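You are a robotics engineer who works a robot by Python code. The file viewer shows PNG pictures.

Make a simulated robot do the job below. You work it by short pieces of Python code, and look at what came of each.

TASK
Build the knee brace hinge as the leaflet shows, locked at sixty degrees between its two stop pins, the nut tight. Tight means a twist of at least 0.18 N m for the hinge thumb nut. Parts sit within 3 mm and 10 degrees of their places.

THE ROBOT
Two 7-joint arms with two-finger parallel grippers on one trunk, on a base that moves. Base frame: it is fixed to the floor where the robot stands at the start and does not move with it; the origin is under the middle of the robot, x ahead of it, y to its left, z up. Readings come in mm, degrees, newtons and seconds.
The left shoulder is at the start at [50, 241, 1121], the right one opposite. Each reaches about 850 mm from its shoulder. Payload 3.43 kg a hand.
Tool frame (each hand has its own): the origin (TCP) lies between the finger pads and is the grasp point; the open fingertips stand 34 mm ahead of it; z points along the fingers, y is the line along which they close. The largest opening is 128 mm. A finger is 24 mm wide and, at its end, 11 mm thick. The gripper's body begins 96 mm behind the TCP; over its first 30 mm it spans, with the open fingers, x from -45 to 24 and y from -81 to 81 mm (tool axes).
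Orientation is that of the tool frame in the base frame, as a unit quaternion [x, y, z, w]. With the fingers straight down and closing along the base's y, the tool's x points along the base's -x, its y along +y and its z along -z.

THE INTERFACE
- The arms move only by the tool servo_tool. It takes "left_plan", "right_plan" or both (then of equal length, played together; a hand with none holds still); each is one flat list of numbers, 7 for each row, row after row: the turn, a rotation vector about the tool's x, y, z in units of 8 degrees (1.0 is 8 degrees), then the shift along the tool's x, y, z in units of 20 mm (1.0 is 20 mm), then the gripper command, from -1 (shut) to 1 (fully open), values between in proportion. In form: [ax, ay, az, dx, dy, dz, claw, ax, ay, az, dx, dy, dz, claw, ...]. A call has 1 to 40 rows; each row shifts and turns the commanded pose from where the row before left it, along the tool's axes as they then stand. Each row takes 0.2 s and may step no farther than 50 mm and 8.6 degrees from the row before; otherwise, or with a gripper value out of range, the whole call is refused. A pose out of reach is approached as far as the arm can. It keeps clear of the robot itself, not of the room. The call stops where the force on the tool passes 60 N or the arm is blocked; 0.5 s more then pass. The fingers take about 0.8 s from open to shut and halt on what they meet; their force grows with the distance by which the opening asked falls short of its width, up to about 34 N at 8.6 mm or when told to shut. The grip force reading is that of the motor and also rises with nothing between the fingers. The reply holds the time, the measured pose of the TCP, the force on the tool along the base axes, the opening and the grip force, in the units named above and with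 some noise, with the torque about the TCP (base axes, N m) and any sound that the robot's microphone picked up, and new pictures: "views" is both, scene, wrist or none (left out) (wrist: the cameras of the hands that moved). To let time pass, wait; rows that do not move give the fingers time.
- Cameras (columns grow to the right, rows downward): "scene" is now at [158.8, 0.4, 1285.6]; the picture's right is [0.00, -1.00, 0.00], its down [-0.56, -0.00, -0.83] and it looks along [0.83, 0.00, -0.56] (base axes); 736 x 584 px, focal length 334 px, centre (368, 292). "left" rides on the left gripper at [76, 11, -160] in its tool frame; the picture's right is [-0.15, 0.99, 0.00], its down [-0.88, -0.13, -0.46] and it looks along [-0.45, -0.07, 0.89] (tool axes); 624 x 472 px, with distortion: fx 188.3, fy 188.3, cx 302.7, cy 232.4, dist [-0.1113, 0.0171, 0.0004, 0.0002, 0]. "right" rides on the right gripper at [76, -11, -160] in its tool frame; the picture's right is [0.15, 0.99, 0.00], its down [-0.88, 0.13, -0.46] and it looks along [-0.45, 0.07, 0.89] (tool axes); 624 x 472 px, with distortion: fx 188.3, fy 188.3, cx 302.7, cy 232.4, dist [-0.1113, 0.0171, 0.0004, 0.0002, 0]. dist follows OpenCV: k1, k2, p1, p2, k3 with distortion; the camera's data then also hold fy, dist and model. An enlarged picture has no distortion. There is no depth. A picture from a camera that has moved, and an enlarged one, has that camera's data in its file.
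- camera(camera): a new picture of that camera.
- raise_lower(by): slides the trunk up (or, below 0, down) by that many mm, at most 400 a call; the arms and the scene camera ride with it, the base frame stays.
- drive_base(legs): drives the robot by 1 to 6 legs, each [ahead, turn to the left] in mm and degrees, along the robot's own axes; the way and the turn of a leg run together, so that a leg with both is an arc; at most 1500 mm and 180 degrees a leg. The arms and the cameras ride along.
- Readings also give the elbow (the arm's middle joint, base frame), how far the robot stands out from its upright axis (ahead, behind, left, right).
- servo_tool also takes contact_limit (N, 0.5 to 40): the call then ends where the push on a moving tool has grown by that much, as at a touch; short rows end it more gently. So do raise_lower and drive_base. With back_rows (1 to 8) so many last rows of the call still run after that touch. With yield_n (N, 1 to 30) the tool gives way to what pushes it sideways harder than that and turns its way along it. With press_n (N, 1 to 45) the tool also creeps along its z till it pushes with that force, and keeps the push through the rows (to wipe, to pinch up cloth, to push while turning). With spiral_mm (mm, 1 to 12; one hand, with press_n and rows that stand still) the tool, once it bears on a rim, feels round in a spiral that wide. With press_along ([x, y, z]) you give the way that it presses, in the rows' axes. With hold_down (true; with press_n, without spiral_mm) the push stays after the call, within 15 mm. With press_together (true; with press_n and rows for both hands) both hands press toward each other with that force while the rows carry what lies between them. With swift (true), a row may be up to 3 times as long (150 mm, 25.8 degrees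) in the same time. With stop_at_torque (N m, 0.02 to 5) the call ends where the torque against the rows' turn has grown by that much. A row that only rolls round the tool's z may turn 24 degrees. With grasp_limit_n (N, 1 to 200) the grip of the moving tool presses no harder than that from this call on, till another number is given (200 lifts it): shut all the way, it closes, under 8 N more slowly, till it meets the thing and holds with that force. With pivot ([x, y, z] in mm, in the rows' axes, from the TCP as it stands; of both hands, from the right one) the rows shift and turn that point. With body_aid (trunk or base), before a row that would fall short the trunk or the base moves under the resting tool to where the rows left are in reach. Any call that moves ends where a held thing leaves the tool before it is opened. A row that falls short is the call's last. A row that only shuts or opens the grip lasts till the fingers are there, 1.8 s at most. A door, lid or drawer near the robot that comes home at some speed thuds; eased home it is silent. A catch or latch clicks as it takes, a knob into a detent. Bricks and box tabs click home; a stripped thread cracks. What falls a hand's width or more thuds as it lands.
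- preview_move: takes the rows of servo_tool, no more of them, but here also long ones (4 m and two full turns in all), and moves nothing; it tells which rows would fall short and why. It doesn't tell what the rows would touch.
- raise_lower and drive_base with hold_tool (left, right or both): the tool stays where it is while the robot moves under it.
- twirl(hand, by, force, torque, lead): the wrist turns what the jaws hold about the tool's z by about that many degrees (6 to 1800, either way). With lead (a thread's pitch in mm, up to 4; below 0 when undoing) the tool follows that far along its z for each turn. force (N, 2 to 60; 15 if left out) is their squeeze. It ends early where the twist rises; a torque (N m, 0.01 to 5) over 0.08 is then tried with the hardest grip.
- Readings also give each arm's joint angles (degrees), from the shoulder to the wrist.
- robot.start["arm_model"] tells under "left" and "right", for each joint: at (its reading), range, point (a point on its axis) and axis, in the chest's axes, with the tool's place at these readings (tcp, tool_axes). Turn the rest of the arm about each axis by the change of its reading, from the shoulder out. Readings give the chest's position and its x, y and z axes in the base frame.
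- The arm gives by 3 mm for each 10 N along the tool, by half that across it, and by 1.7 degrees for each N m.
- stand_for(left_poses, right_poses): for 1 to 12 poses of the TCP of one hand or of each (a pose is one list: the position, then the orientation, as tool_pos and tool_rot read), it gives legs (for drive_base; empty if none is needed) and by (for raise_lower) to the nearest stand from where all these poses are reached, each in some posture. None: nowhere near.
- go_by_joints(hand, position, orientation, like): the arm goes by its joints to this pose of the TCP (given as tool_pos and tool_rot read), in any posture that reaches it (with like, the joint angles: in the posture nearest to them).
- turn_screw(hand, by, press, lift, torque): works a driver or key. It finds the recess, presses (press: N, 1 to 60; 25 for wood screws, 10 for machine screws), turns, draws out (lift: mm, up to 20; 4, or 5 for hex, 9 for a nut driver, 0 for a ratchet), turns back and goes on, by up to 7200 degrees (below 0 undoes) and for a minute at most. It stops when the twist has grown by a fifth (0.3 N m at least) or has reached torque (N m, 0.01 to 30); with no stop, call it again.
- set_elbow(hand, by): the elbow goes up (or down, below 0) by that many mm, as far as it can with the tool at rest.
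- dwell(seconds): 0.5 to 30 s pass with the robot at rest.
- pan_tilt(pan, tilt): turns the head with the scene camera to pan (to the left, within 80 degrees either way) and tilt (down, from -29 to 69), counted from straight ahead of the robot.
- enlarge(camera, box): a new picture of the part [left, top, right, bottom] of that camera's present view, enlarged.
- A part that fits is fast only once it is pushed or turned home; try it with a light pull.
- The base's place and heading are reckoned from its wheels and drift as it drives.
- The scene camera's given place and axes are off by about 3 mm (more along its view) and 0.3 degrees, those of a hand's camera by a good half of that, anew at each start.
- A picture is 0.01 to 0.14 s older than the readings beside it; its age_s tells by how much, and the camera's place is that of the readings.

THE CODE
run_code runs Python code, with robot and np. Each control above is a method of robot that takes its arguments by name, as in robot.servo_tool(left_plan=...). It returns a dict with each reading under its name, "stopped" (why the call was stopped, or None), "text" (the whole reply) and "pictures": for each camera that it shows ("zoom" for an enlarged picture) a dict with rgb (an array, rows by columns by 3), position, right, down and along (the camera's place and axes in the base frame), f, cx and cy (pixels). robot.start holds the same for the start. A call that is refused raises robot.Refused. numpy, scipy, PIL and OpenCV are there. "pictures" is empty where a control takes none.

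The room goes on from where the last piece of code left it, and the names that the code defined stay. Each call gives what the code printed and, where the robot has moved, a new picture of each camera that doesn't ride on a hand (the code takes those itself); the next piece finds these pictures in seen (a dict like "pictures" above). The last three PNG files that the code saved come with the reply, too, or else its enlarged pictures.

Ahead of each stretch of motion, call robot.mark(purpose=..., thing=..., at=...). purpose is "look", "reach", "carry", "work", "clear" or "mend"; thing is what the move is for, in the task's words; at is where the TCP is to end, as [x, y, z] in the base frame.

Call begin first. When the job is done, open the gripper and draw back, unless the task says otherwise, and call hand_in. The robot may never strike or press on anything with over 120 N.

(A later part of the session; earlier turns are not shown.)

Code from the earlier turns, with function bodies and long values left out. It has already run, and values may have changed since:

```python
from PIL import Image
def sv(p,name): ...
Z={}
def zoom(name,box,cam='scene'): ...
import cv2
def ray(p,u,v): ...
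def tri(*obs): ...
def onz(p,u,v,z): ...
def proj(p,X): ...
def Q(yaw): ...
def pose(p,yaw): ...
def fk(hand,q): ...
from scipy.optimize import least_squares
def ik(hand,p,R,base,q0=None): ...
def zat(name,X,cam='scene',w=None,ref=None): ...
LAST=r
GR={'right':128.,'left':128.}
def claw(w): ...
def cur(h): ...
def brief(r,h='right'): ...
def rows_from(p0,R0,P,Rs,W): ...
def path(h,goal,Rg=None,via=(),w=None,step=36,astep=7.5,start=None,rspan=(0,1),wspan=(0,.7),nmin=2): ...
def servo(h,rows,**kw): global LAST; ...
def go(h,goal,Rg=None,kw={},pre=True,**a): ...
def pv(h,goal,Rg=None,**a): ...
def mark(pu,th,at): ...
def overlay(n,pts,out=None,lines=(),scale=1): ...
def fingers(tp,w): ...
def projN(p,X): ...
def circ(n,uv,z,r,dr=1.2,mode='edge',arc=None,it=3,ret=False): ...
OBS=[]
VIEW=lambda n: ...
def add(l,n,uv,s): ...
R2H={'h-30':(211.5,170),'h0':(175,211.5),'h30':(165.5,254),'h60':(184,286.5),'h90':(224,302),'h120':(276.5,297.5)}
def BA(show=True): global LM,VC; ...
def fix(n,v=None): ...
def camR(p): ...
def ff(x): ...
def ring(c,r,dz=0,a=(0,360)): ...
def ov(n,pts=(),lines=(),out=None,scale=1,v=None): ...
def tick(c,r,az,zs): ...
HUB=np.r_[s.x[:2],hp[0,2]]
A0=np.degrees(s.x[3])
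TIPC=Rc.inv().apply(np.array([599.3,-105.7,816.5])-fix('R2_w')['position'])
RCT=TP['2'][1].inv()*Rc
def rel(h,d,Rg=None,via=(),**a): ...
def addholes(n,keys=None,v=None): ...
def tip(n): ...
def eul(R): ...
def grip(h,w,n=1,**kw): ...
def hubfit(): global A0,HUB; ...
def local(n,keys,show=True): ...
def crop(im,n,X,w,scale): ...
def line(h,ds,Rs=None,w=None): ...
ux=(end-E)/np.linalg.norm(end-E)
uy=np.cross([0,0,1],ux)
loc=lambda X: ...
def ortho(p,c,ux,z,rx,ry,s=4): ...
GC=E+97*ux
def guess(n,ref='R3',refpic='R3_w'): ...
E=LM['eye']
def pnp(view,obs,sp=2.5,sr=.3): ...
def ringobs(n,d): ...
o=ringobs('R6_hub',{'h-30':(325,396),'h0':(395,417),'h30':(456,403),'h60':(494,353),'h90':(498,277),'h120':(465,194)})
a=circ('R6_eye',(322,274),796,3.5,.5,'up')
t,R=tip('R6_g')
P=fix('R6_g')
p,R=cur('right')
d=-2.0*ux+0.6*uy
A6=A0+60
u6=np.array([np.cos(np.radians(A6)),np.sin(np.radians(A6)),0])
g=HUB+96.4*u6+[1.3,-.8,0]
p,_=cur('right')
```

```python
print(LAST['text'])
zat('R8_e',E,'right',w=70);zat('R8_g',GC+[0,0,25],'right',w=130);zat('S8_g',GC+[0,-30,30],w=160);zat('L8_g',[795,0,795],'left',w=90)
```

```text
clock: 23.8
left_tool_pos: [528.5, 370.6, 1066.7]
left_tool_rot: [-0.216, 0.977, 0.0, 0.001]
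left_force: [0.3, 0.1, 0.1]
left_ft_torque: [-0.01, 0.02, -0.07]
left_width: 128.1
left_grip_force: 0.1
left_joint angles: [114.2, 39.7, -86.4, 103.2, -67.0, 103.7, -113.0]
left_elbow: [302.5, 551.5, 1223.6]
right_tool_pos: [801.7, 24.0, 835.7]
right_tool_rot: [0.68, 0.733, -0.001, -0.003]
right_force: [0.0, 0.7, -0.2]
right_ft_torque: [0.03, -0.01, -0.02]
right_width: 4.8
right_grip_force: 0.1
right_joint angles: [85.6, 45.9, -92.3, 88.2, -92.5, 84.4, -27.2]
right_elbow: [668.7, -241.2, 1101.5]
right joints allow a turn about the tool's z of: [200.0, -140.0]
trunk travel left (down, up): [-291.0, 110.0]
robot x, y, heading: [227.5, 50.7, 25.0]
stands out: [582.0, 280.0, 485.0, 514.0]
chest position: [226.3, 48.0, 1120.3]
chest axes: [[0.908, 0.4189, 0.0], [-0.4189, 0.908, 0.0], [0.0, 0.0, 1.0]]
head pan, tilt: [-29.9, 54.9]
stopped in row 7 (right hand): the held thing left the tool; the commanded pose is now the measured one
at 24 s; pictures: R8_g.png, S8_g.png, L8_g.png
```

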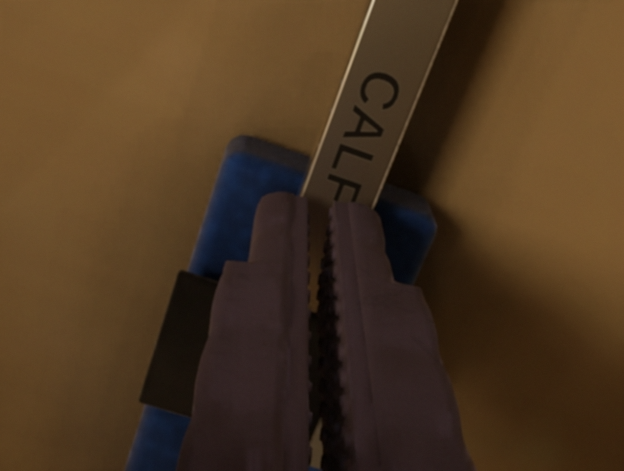

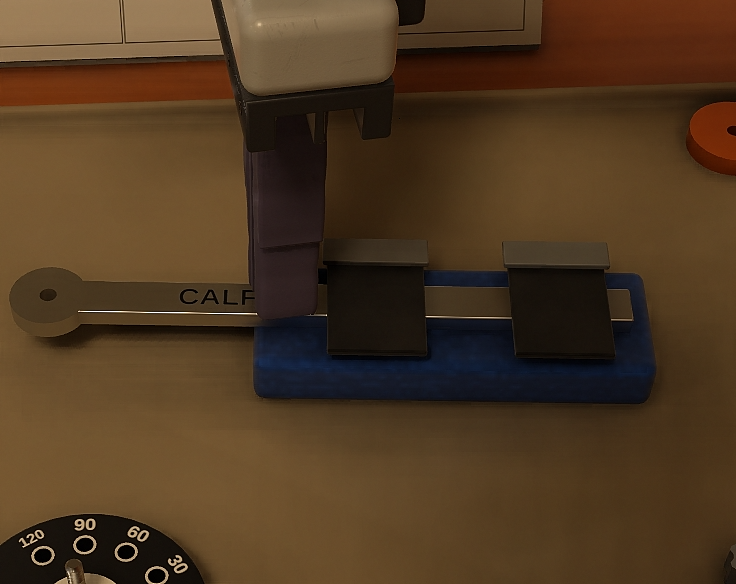

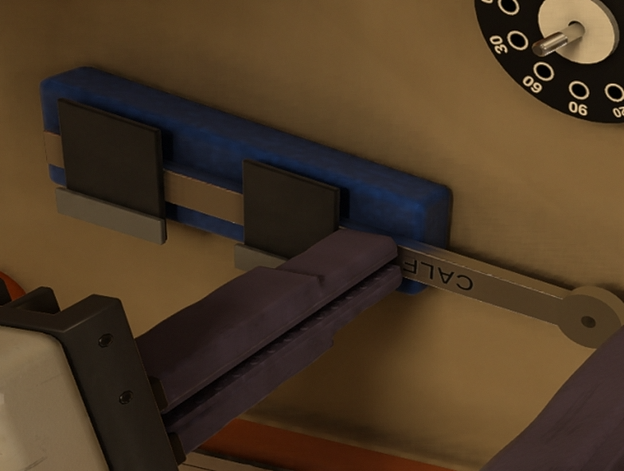

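```python
o=ringobs('R8_eye',{'h-30':(375,390),'h0':(434,423),'h30':(489,423),'h60':(531,391),'h90':(549,331),'h120':(536,257)});o.append(('top','R8_eye',(344,262),1.5))
zat('R8_pins',[606,-18,790],'right',w=104)
pnp('R8',o);print(tip('R8_g')[0])
a=circ('R7_eye',(326,280),796,3.5,.5,'up');print(a)
pnp('R7',[(E+[-.9,0,0],'R7_eye',a[0],1),(E+[-.9,0,2.7]+113.8*ux-30.3*uy,'R7_g',(171,306),1.5),(E+[-.9,0,5.2]+112*ux+29.45*uy,'R7_g',(446,340),1.5)]);print(loc(tip('R7_g')[0]))
ims=[]
for n,z in [('R6_g',786),('R7_g',786),('R8_g',786)]:
    im=ortho(fix(n),E,ux,z,(70,130),(-45,45),8).copy()
    for y in(-30,-28,0,28,30):cv2.line(im,(0,int((45-y)*8)),(100,int((45-y)*8)),(0,255,0),1)
    ims.append(im)
Image.fromarray(np.hstack(ims)).save('o1.png')
overlay('R7_g',[],'o2.png',scale=2)
```

```text
pnp R8 [-2.6   1.31  1.22  0.09  0.05  0.07] res [ 0.3  0.1  0.   0.2 -0.2  0.1 -0.3 -0.2  0.  -0.1  0.2 -0.1 -0.3  0.1]
[798.58  25.43 801.46]
(array([326.2 , 280.23]), array([817.02, 117.74, 796.  ]), np.float64(3.5113160682142373), 0.016685761730925286)
pnp R7 [-2.73  2.2   1.2   0.04  0.08 -0.09] res [-0.   0.  -0.6 -0.3  0.5  0.1]
[ 96.09  -0.86 770.14]
at 24 s; pictures: R8_pins.png, o1.png, o2.png
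```

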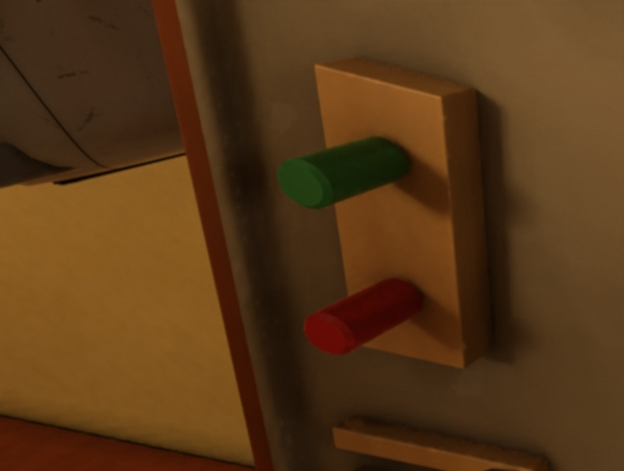

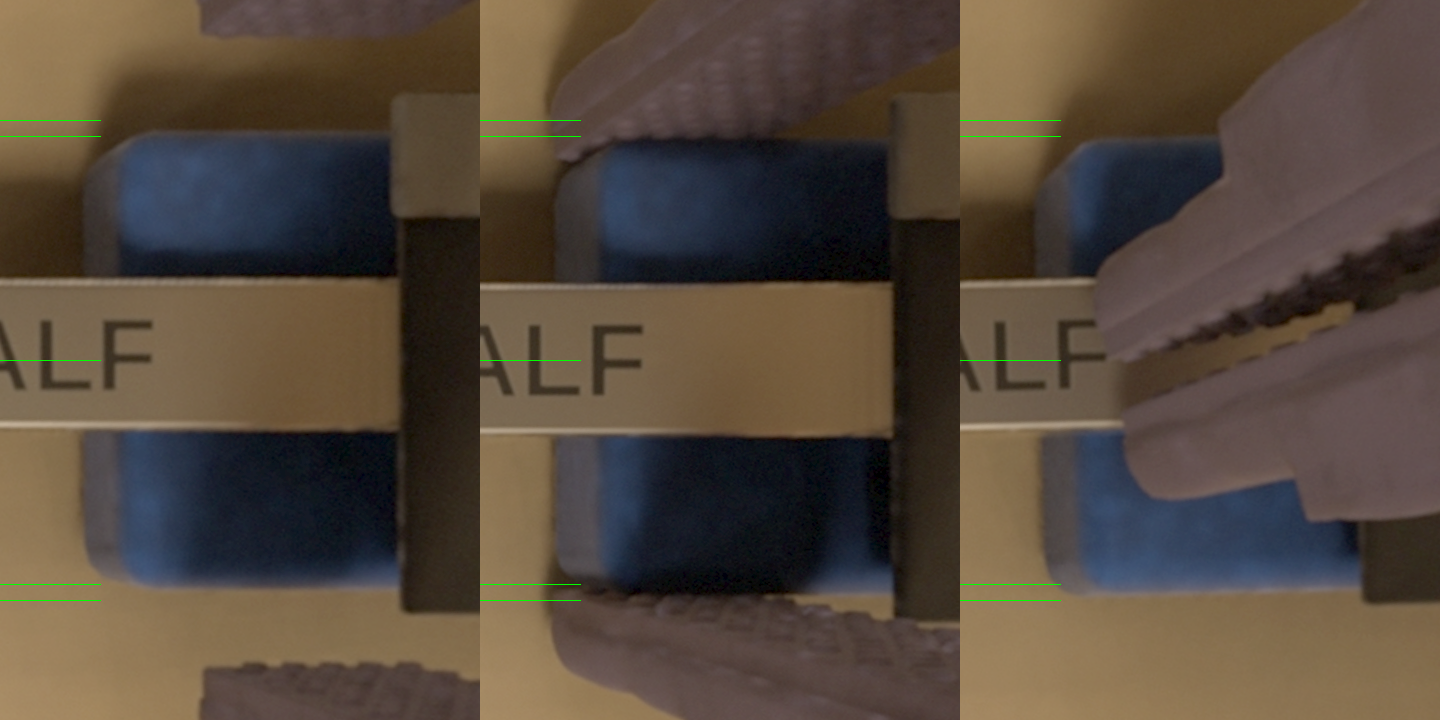

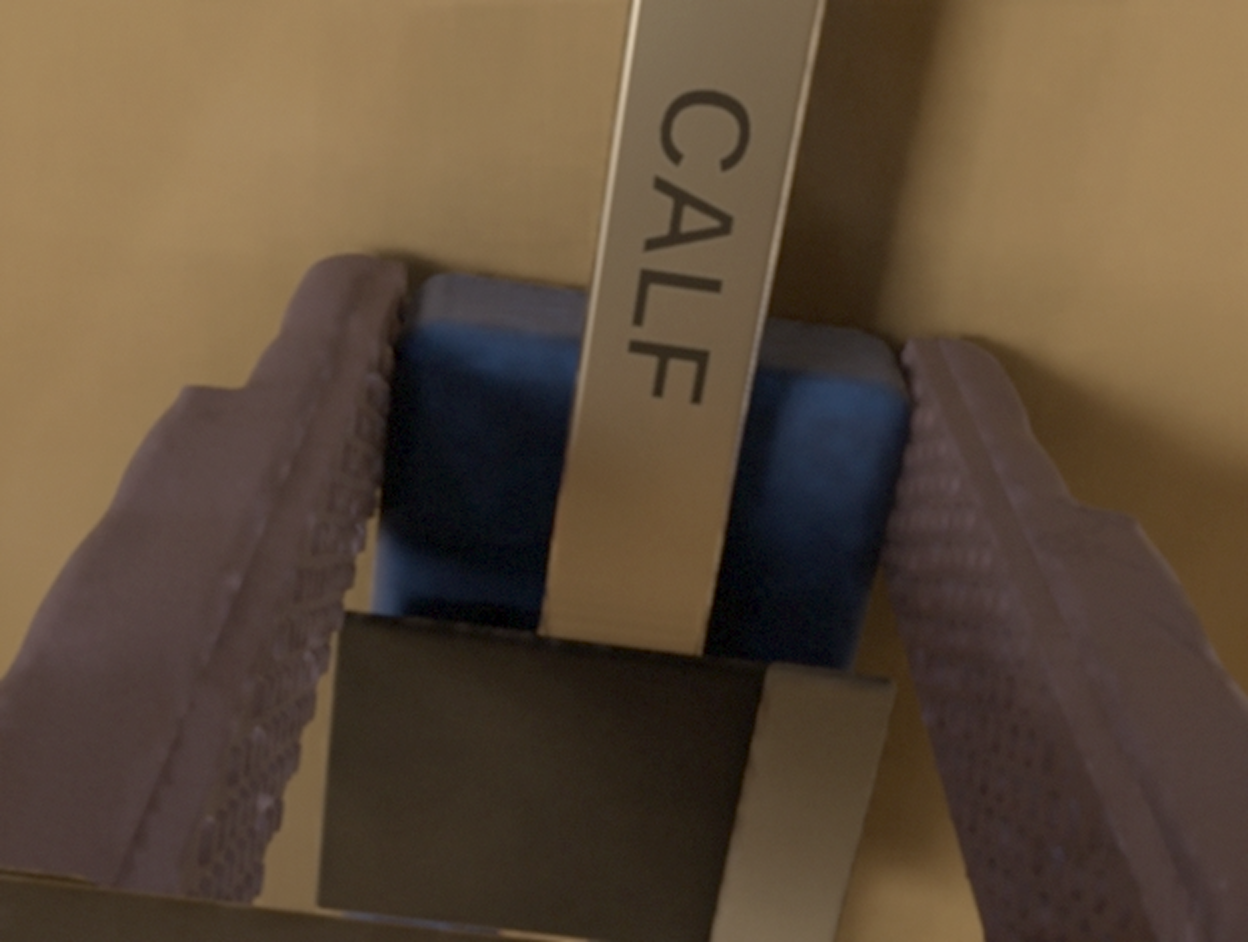

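```python
Sg=fix('S8_g',VC['S1']);Lg=fix('L8_g',VC['L1'])
E2,e=tri((Sg,47.7,295),(Lg,588.5,321));print(E2,e,onz(Sg,47.7,295,797.3))
end=(onz(Sg,629,290,797.3)+onz(Sg,632.5,319,797.3))/2;E2=onz(Sg,47.7,295,797.3)
print(end,np.degrees(np.arctan2(*(end-E2)[[1,0]])))
P=fix('R8_g');Z['_']=P;a=circ('_',proj(P,E2),797.3,3.5,1,'up');print(a)
E=a[1];ux=(end-E2)/np.linalg.norm(end-E2);uy=np.cross([0,0,1],ux);AC=np.degrees(np.arctan2(ux[1],ux[0]))
print([loc(onz(P,*q,797.3)) for q in [(370,1),(459,1),(302,190),(380,205)]],loc(onz(P,180,271,800)))
t,R=tip('R8_g');print(loc(t),eul(R),AC)
```

```text
[811.95 121.24 797.26] [0.1, 0.1] [812.05 121.23 797.3 ]
[ 784.16 -116.09  797.3 ] -96.70187321695171
(array([ 488.49, -195.65]), array([811.84, 121.31, 797.3 ]), np.float64(3.3822706202714135), 0.4913779859154279)
[array([ 41.46,  -8.67, 797.3 ]), array([ 35.08,   9.3 , 797.3 ]), array([ 85.92,  -8.5 , 797.3 ]), array([ 83.16,  10.2 , 797.3 ])] [114.36 -30.   800.  ]
[ 96.78  -1.98 801.46] [-85.65   0.62   0.41] -96.70187321695171
at 24 s; pictures: none, as the robot has not moved
```

```python
d=0.3*ux+2.5*uy
mark('mend','calf bar',cur('right')[0]+d+[0,0,-11])
GR['right']=30
r=rel('right',d,Q(-96.4),w=30)
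r=servo('right',line('right',[[0,0,-z] for z in(3,7,9.8,11)]),contact_limit=4)
zat('R9_hub',HUB,'right',w=104);zat('R9_eye',E,'right',w=70);zat('R9_g',GC+[0,0,25],'right',w=130);zat('S9_g',GC+[0,0,25],w=70)
```

```text
right t 24.6 pos [803.2, 23.2, 836.9] yaw,ry,rx [-96.16   0.07   0.25] F [0.3, -0.5, 0.0] T [-0.02, 0.01, 0.0] w 29.9 gf 0.0 stop None
right t 25.7 pos [802.8, 23.0, 823.5] yaw,ry,rx [-96.     0.08   0.09] F [-0.5, -0.1, -0.2] T [0.0, 0.05, -0.01] w 29.9 gf 0.1 stop None
at 26 s; pictures: scene, R9_eye.png, R9_g.png, S9_g.png
```

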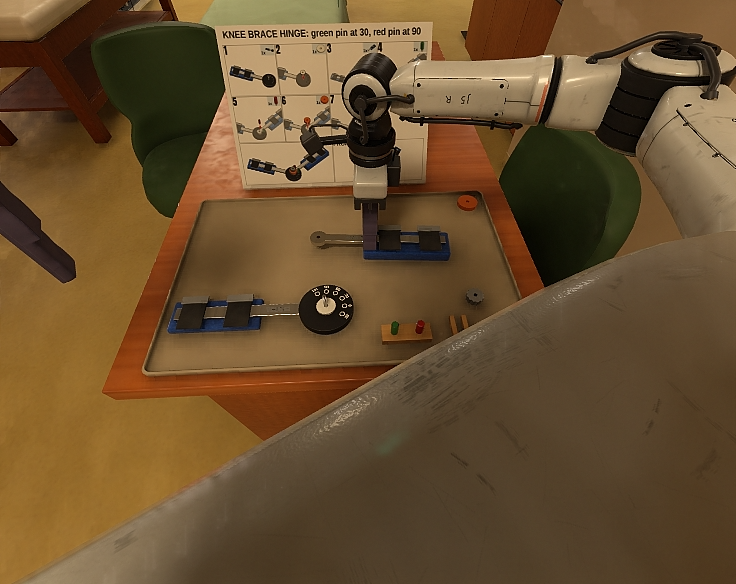

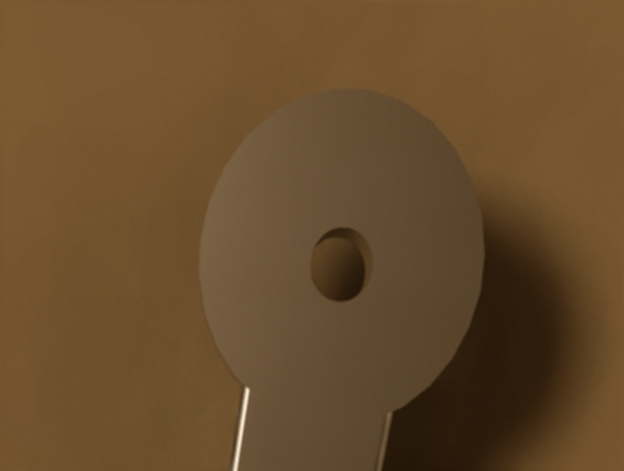

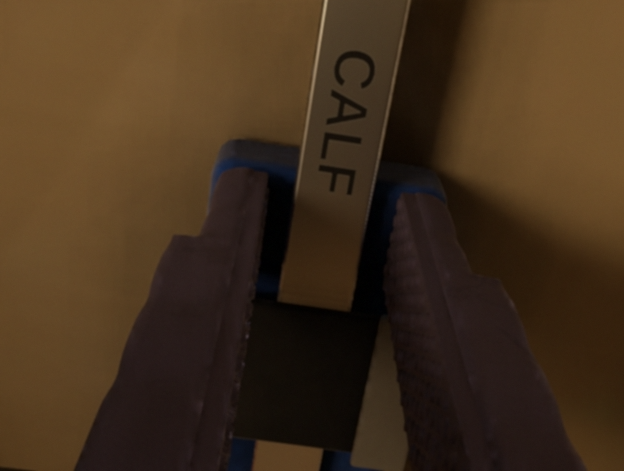

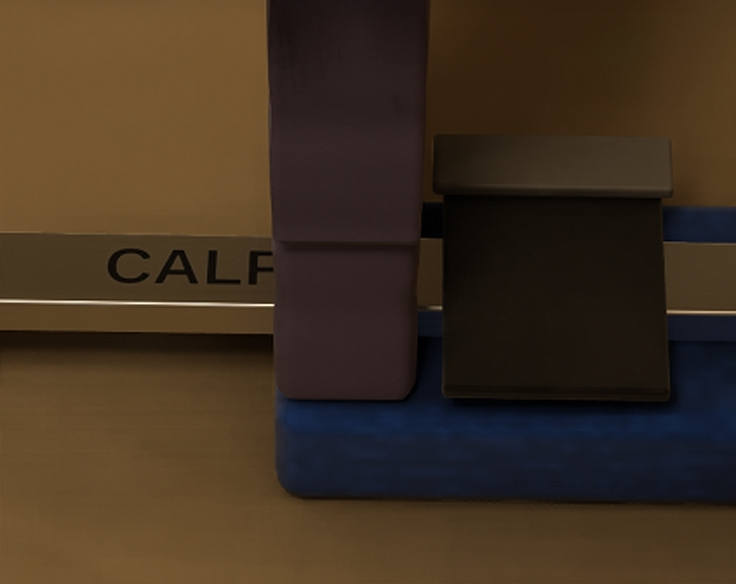

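```python
r=grip('right',0,grasp_limit_n=200)
zat('R10_eye',E,'right',w=70)
mark('carry','calf bar',[745,58.7,823.5])
r=servo('right',line('right',[[0,0,z] for z in(2,6,10,12)]))
print(r['text'].split('head pan')[1])
zat('R11_eye',E+[0,0,12],'right',w=70);zat('S11_g',GC+[0,-20,30],w=160)
```

```text
right t 26.5 pos [803.2, 24.4, 825.2] yaw,ry,rx [-96.57   0.24   0.09] F [0.6, 0.7, 1.6] T [-0.06, -0.01, -0.1] w 17.2 gf 34.0 stop None
right t 27.7 pos [803.8, 23.5, 836.3] yaw,ry,rx [-96.49   0.32   0.02] F [-0.7, -0.4, -1.3] T [0.08, 0.02, 0.01] w 17.2 gf 34.4 stop None
, tilt: [-29.9, 54.9]
at 28 s; pictures: scene, R10_eye.png, R11_eye.png, S11_g.png
```

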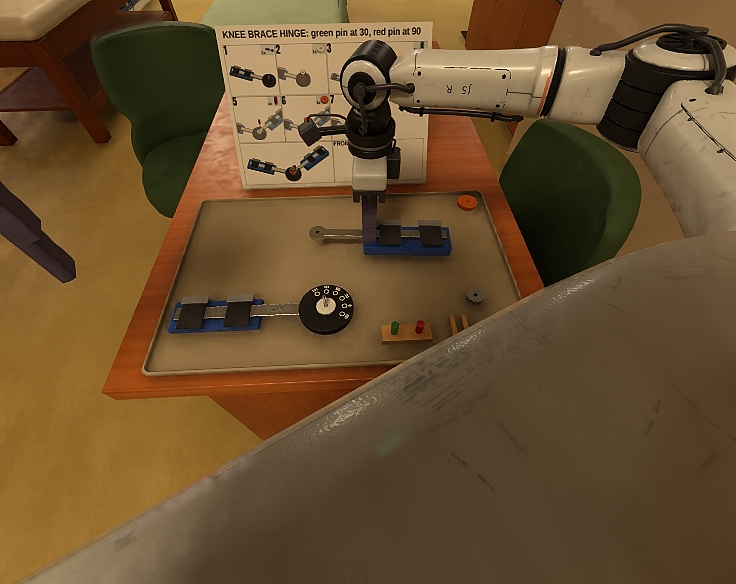

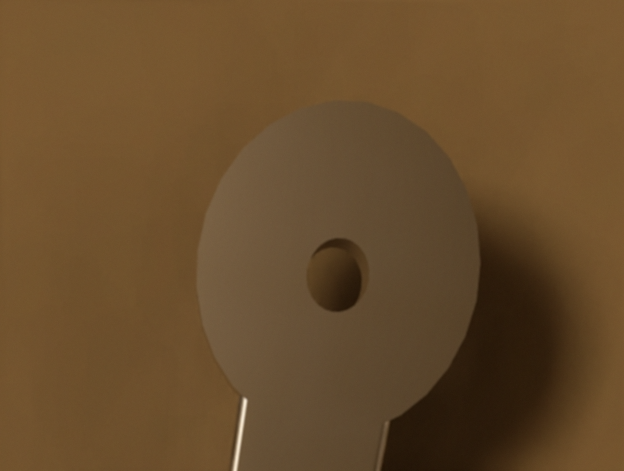

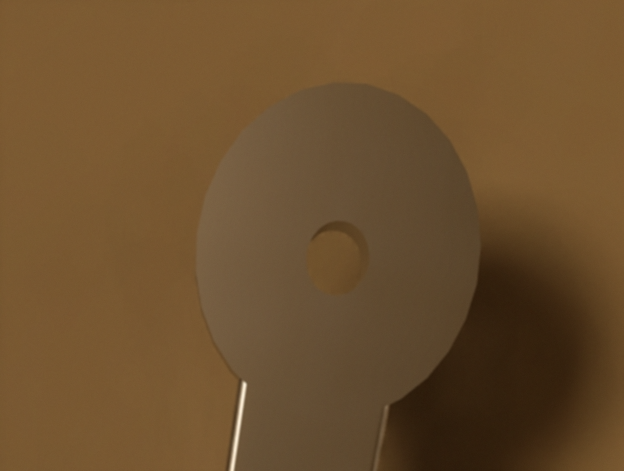

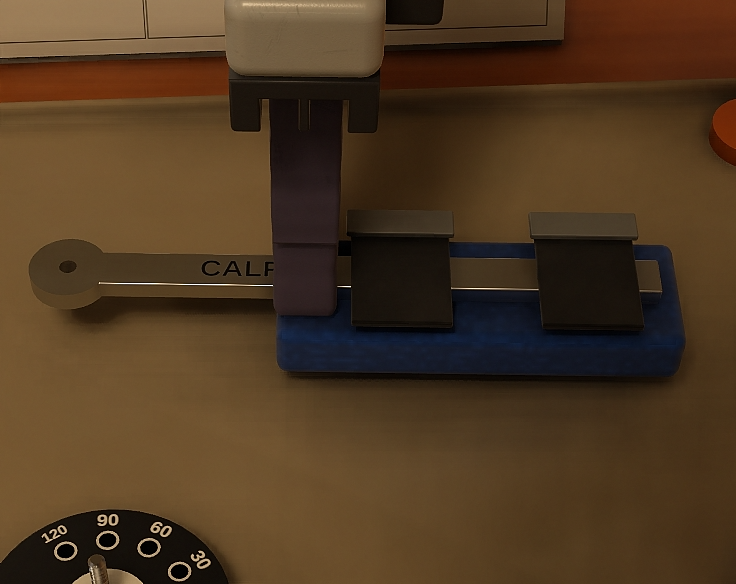

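```python
for n,uv in [('R10_eye',(338,275)),('R11_eye',(338,258))]:
    p=Z[n];print((uv[0]-p['cx'])/p['f']*188,(uv[1]-p['cy'])/p['f']*188)
p=Z['R11_eye'];dd=RCT.apply([(338-p['cx'])/p['f'],(258-p['cy'])/p['f'],1]);ET=dd*(195.44-7)/dd[2]-RCT.apply(TIPC);print('eye in tip frame',ET)
g=HUB-Q(A6).apply([ET[0],ET[1],0])+[1.3,-.8,0];g[2]=824.5+36.5
mark('carry','calf bar',[g[0],g[1],824])
p,_=cur('right');print(g)
r=go('right',g,Q(A6),via=[p+[0,0,32],g+[12,-7,7]],rspan=(.1,.95))
zat('R12_eye',HUB+[0,0,30],'right',w=130);zat('S12_hub',HUB+[10,0,25],w=80);zat('L12_hub',HUB+[0,0,25],'left',w=55)
```

```text
18.965434706089408 -120.92615276311157
18.94879876724802 -120.92204244589198
eye in tip frame [96.16  0.34 -7.  ]
[744.76  58.57 861.  ]
right t 31.3 pos [744.3, 59.0, 859.7] yaw,ry,rx [-32.63  -0.39   0.12] F [0.4, 0.0, -2.2] T [0.07, 0.08, 0.0] w 17.2 gf 34.0 stop None
at 31 s; pictures: scene, R12_eye.png, S12_hub.png, L12_hub.png
```

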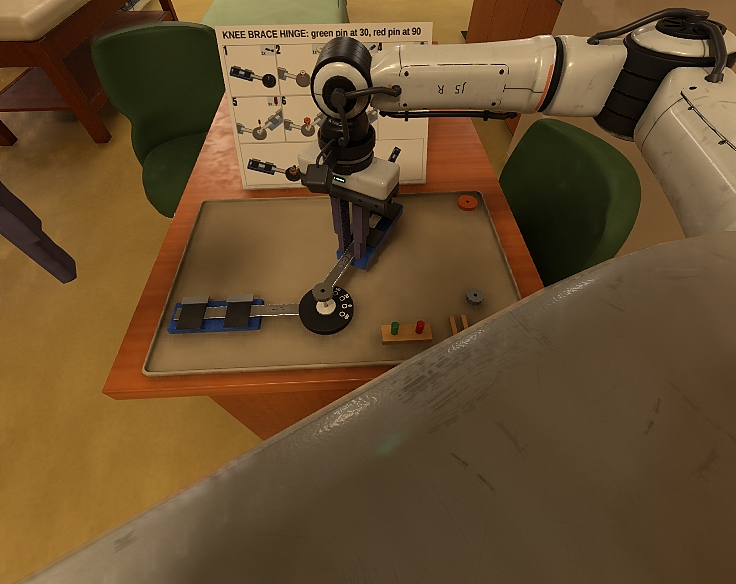

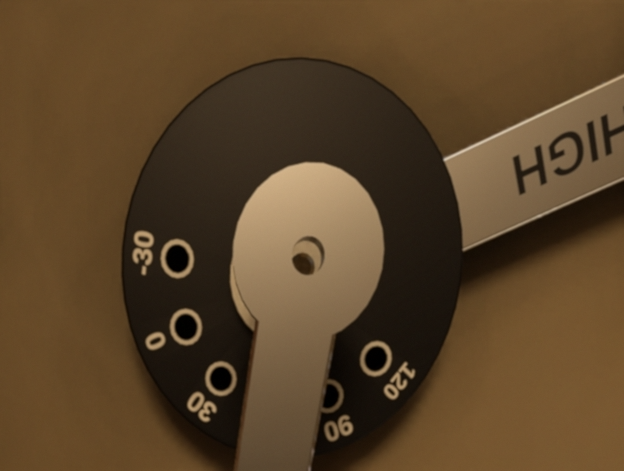

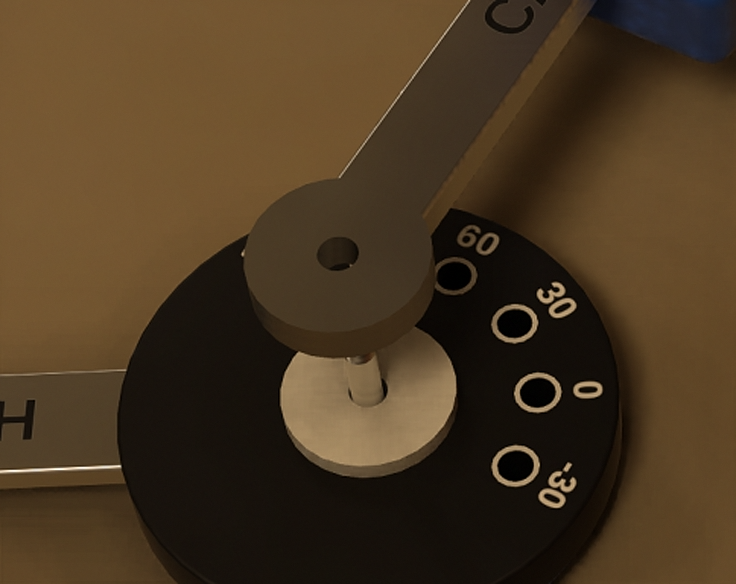

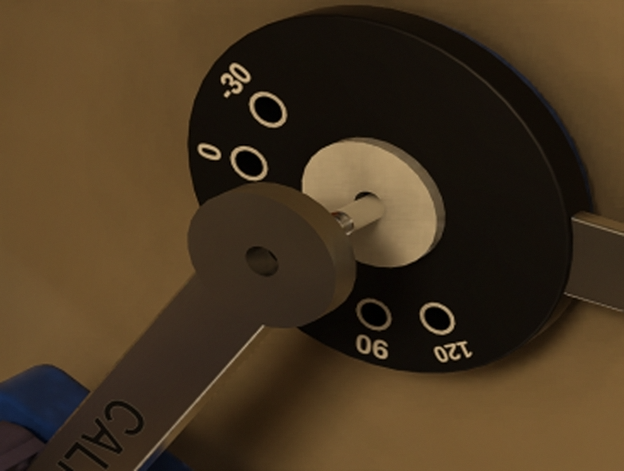

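```python
local('S12_hub',['h-30','h0','h30']);local('L12_hub',['h-30','h0','h90','h120'])
a=circ('S12_hub*',(338,254),833,3.5,.5,'up');b=circ('L12_hub*',(261.5,261),833,3.5,.5,'up')
X,e=tri(('S12_hub*',*a[0]),('L12_hub*',*b[0]));print(a,b,X,e,X-HUB,sep='\n')
o=ringobs('R12_eye',{'h-30':(177,258),'h0':(186,327),'h30':(221,378),'h120':(376,358)})
c=circ('R12_eye',(308,256),831,3.5,.5,'up');o.append((X,'R12_eye',c[0],.8));pnp('R12',o);t,R=tip('R12_eye');print(t,eul(R),np.degrees(np.arctan2(*(t-X)[[1,0]])),A6)
zat('R12_g',X+80*u6,'right',w=160);zat('L12_g',X+170*u6,'left',w=104);zat('S12_g',X+170*u6,w=122)
im=ortho(fix('R12_g'),X,u6,X[2],(20,180),(-35,35),8).copy()
for y in(-9,9):cv2.line(im,(0,int((35-y)*8)),(1280,int((35-y)*8)),(0,255,0),1)
Image.fromarray(im).save('o1.png')
v6=np.cross([0,0,1],u6);L=[[X+15*u6+9*v6,X+239.5*u6+9*v6,X+239.5*u6-9*v6,X+15*u6-9*v6]]
ov('L12_g',[],L,'o2.png',2,VC['L1']);ov('S12_g',[],L,'o3.png',2,VC['S1']);
```

```text
S12_hub shift px [[0.9, 0.1], [0.8, 0.2], [1.0, 0.1]]
L12_hub shift px [[-0.4, 0.3], [-0.2, 0.4], [-0.1, 0.5], [-0.1, 0.5]]
(array([337.9 , 253.78]), array([661.75, 111.54, 833.  ]), np.float64(3.535329912376628), 0.016658621971796572)
(array([262.03, 261.43]), array([661.71, 111.53, 833.  ]), np.float64(3.528412199379595), 0.03279996511134642)
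[661.65 111.55 833.11]
[0.03, 0.03]
[-0.86  0.27 47.61]
pnp R12 [-2.1   0.94  1.82 -0.   -0.07  0.07] res [ 0.1  0.1 -0.1  0.1 -0.   0.1  0.1  0.1 -0.  -0.4]
[742.69  59.46 827.47] [-32.52  -0.26   0.07] -32.72929612192893 -32.46159550716287
at 31 s; pictures: o1.png, o2.png, o3.png
```

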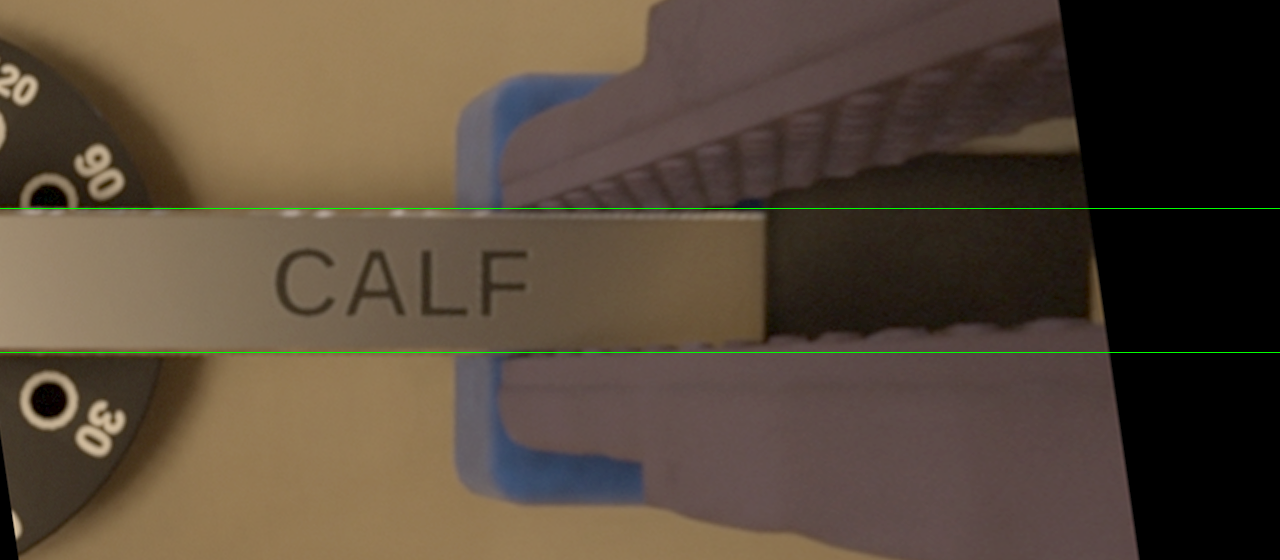

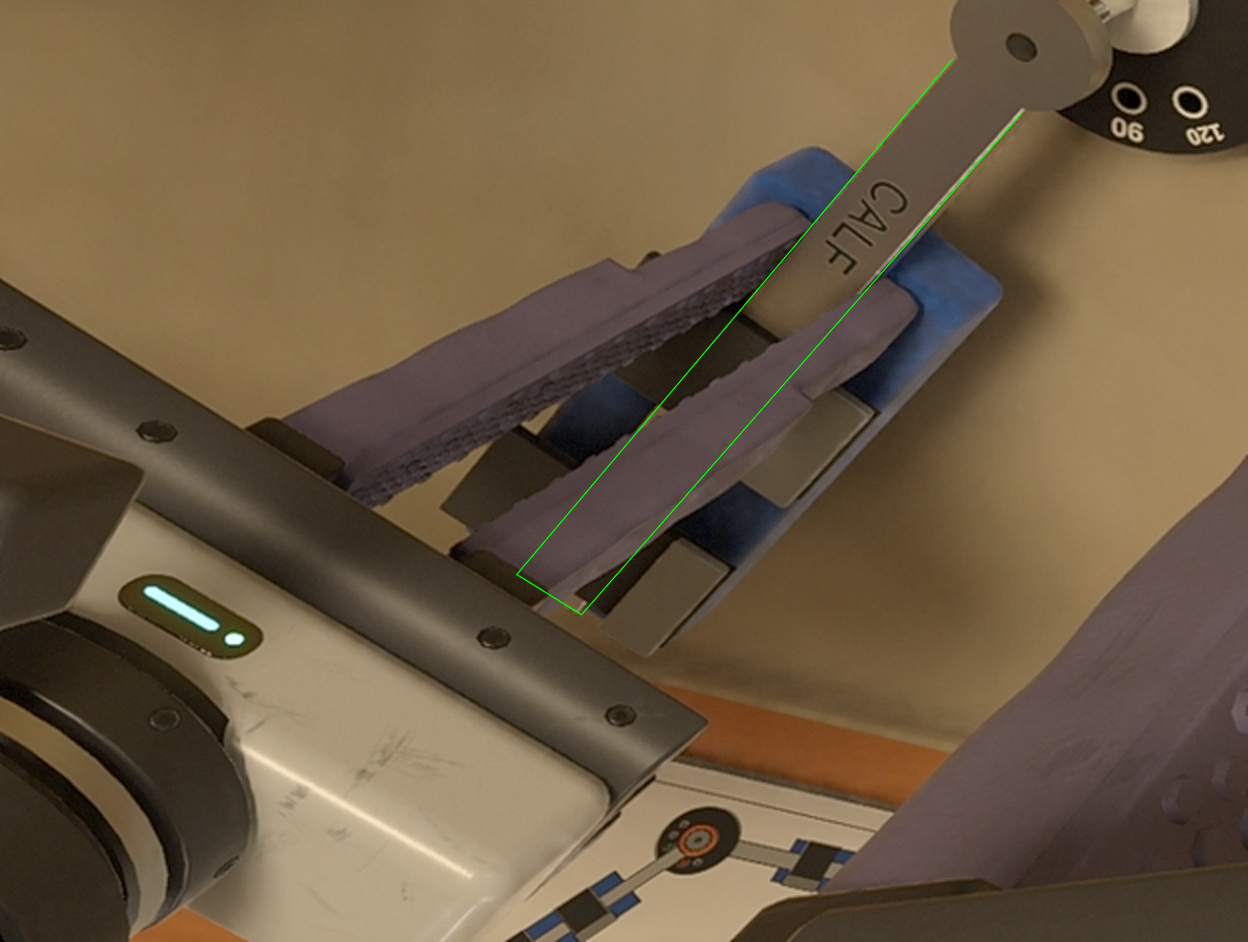

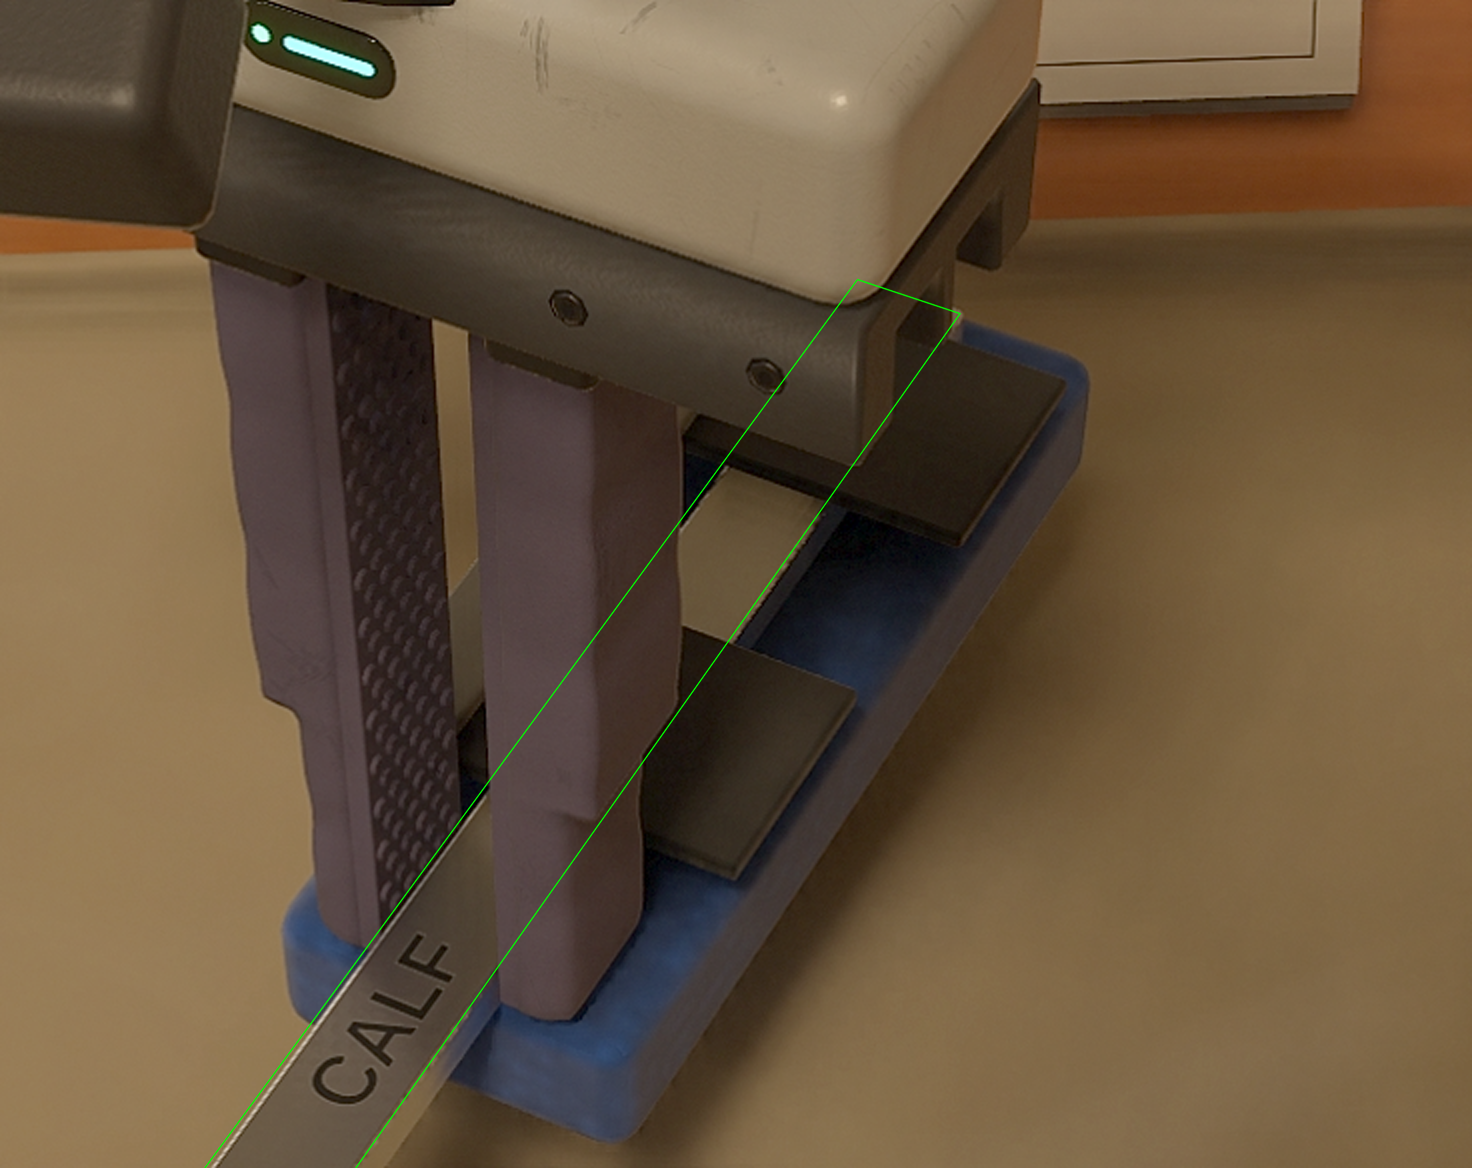

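```python
mark('carry','calf bar',cur('right')[0]+[.8,-.3,-36.5])
ds=[[.5,-.2,-2]]+[[.8,-.3,-z] for z in [4.5,7,9.5,12.5,16,21,26,30.5,33.5,35.5,36.6]]
r=servo('right',line('right',ds),contact_limit=5)
zat('R13_eye',HUB+[0,0,12],'right',w=130);zat('S13_hub',HUB+[10,0,15],w=80);zat('L13_hub',HUB+[0,0,15],'left',w=55)
```

```text
right t 33.9 pos [744.3, 59.8, 833.1] yaw,ry,rx [-32.63  -0.06   0.22] F [0.8, -0.7, 1.2] T [0.17, 0.28, 0.0] w 17.2 gf 34.5 stop stopped in row 11 (right hand): the force on the tool changed by as much as was asked; the commanded pose now lies on the row's line, as far along as the tool got
at 34 s; pictures: scene, R13_eye.png, S13_hub.png, L13_hub.png
```

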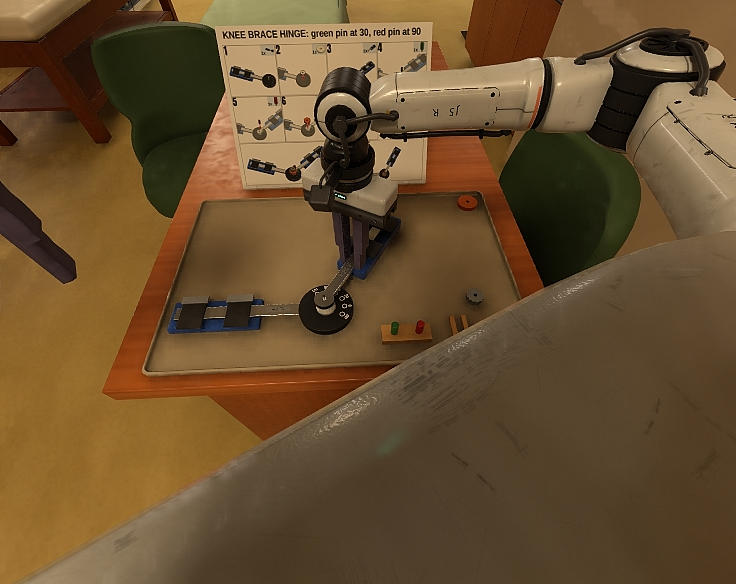

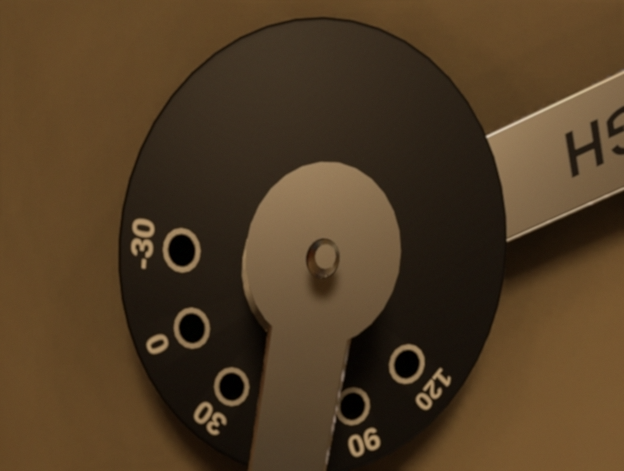

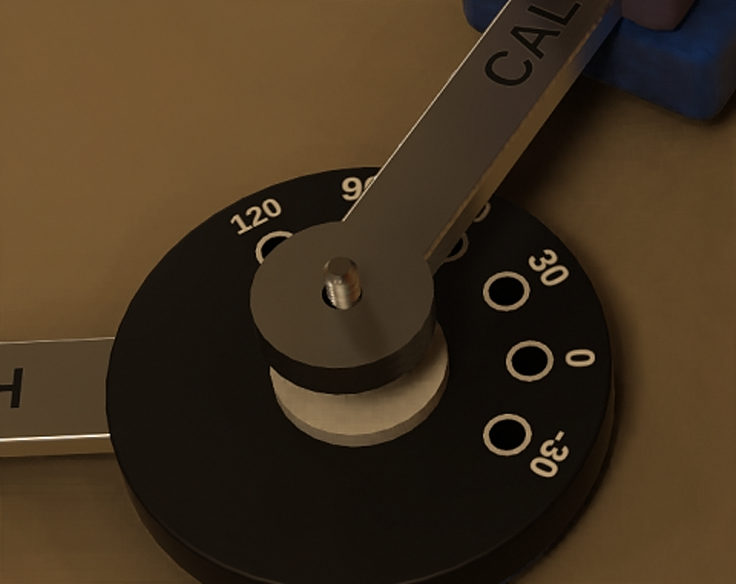

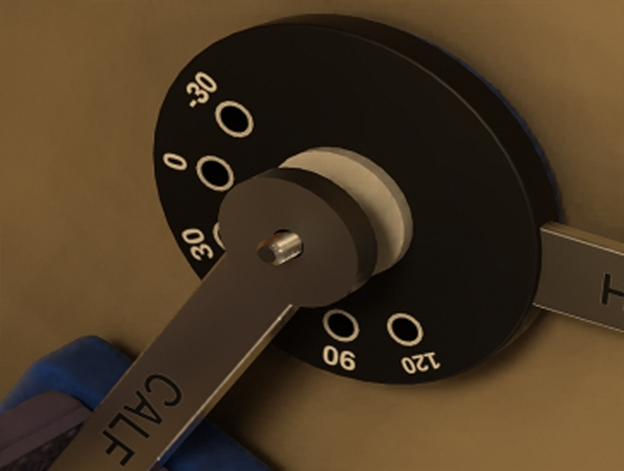

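```python
local('S13_hub',['h-30','h0','h30']);local('L13_hub',['h-30','h0','h90','h120'])
a=circ('S13_hub*',(342,295),810,15.8,.6,'edge',arc=[(20,270)]);b=circ('L13_hub*',(289,244),810,15.8,.8,'edge',arc=[(20,270)])
X,e=tri(('S13_hub*',*a[0]),('L13_hub*',*b[0]));print(a,b,X,e,X-HUB,sep='\n')
print('top',tri(('S13_hub*',338,266),('L13_hub*',267,253)))
o=ringobs('R13_eye',{'h-30':(182,250),'h0':(192,328),'h30':(232,386),'h90':(352,406),'h120':(407,364)})
pnp('R13',o);t,R=tip('R13_eye');print(t,eul(R))
Z['_']=fix('R13_eye');print(circ('_',(323,257),X[2],15.8,.6,'down',arc=[(20,200)]))
zat('R13_z',HUB+[0,0,25],'right',w=40);zat('L13_g',X+170*u6,'left',w=104);zat('S13_g',X+150*u6,w=140)
L=[[X+15*u6+9*v6,X+239.5*u6+9*v6,X+239.5*u6-9*v6,X+15*u6-9*v6]]
ov('S13_g',[X+239.5*u6-9*v6-[0,0,z] for z in range(0,20,2)],L,'o3.png',2,VC['S1']);overlay('R13_z',[],'o2.png');overlay('S13_hub*',[],'o1.png',[ring(X,15.9),ring(X,3.5),ring(X,15.9,-8)],2);
```

```text
S13_hub shift px [[0.1, -0.5], [0.1, -0.6], [0.3, -0.7]]
L13_hub shift px [[-0.5, 0.4], [-0.3, 0.4], [-0.1, 0.4], [-0.3, 0.3]]
(array([342.82, 291.19]), array([662.88, 111.54, 810.  ]), np.float64(16.00004863706432), 0.09191056852445989)
(array([287.19, 244.59]), array([662.8 , 111.08, 810.  ]), np.float64(15.846692370207833), 0.12968992996154238)
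[662.39 111.45 810.69]
[0.02, 0.02]
[-0.12  0.18 25.19]
top (array([662.02, 111.45, 818.69]), [0.21, 0.21])
pnp R13 [-1.94 -1.05  1.59 -0.04  0.08  0.12] res [ 0.   0.1 -0.2  0.  -0.2 -0.1  0.3 -0.   0.  -0.1]
[743.12  59.94 799.03] [-32.53   0.3    0.27]
(array([323.15, 258.01]), array([662.24, 111.66, 810.69]), np.float64(15.963085980621118), 0.020697020609244277)
at 34 s; pictures: o3.png, o2.png, o1.png
```

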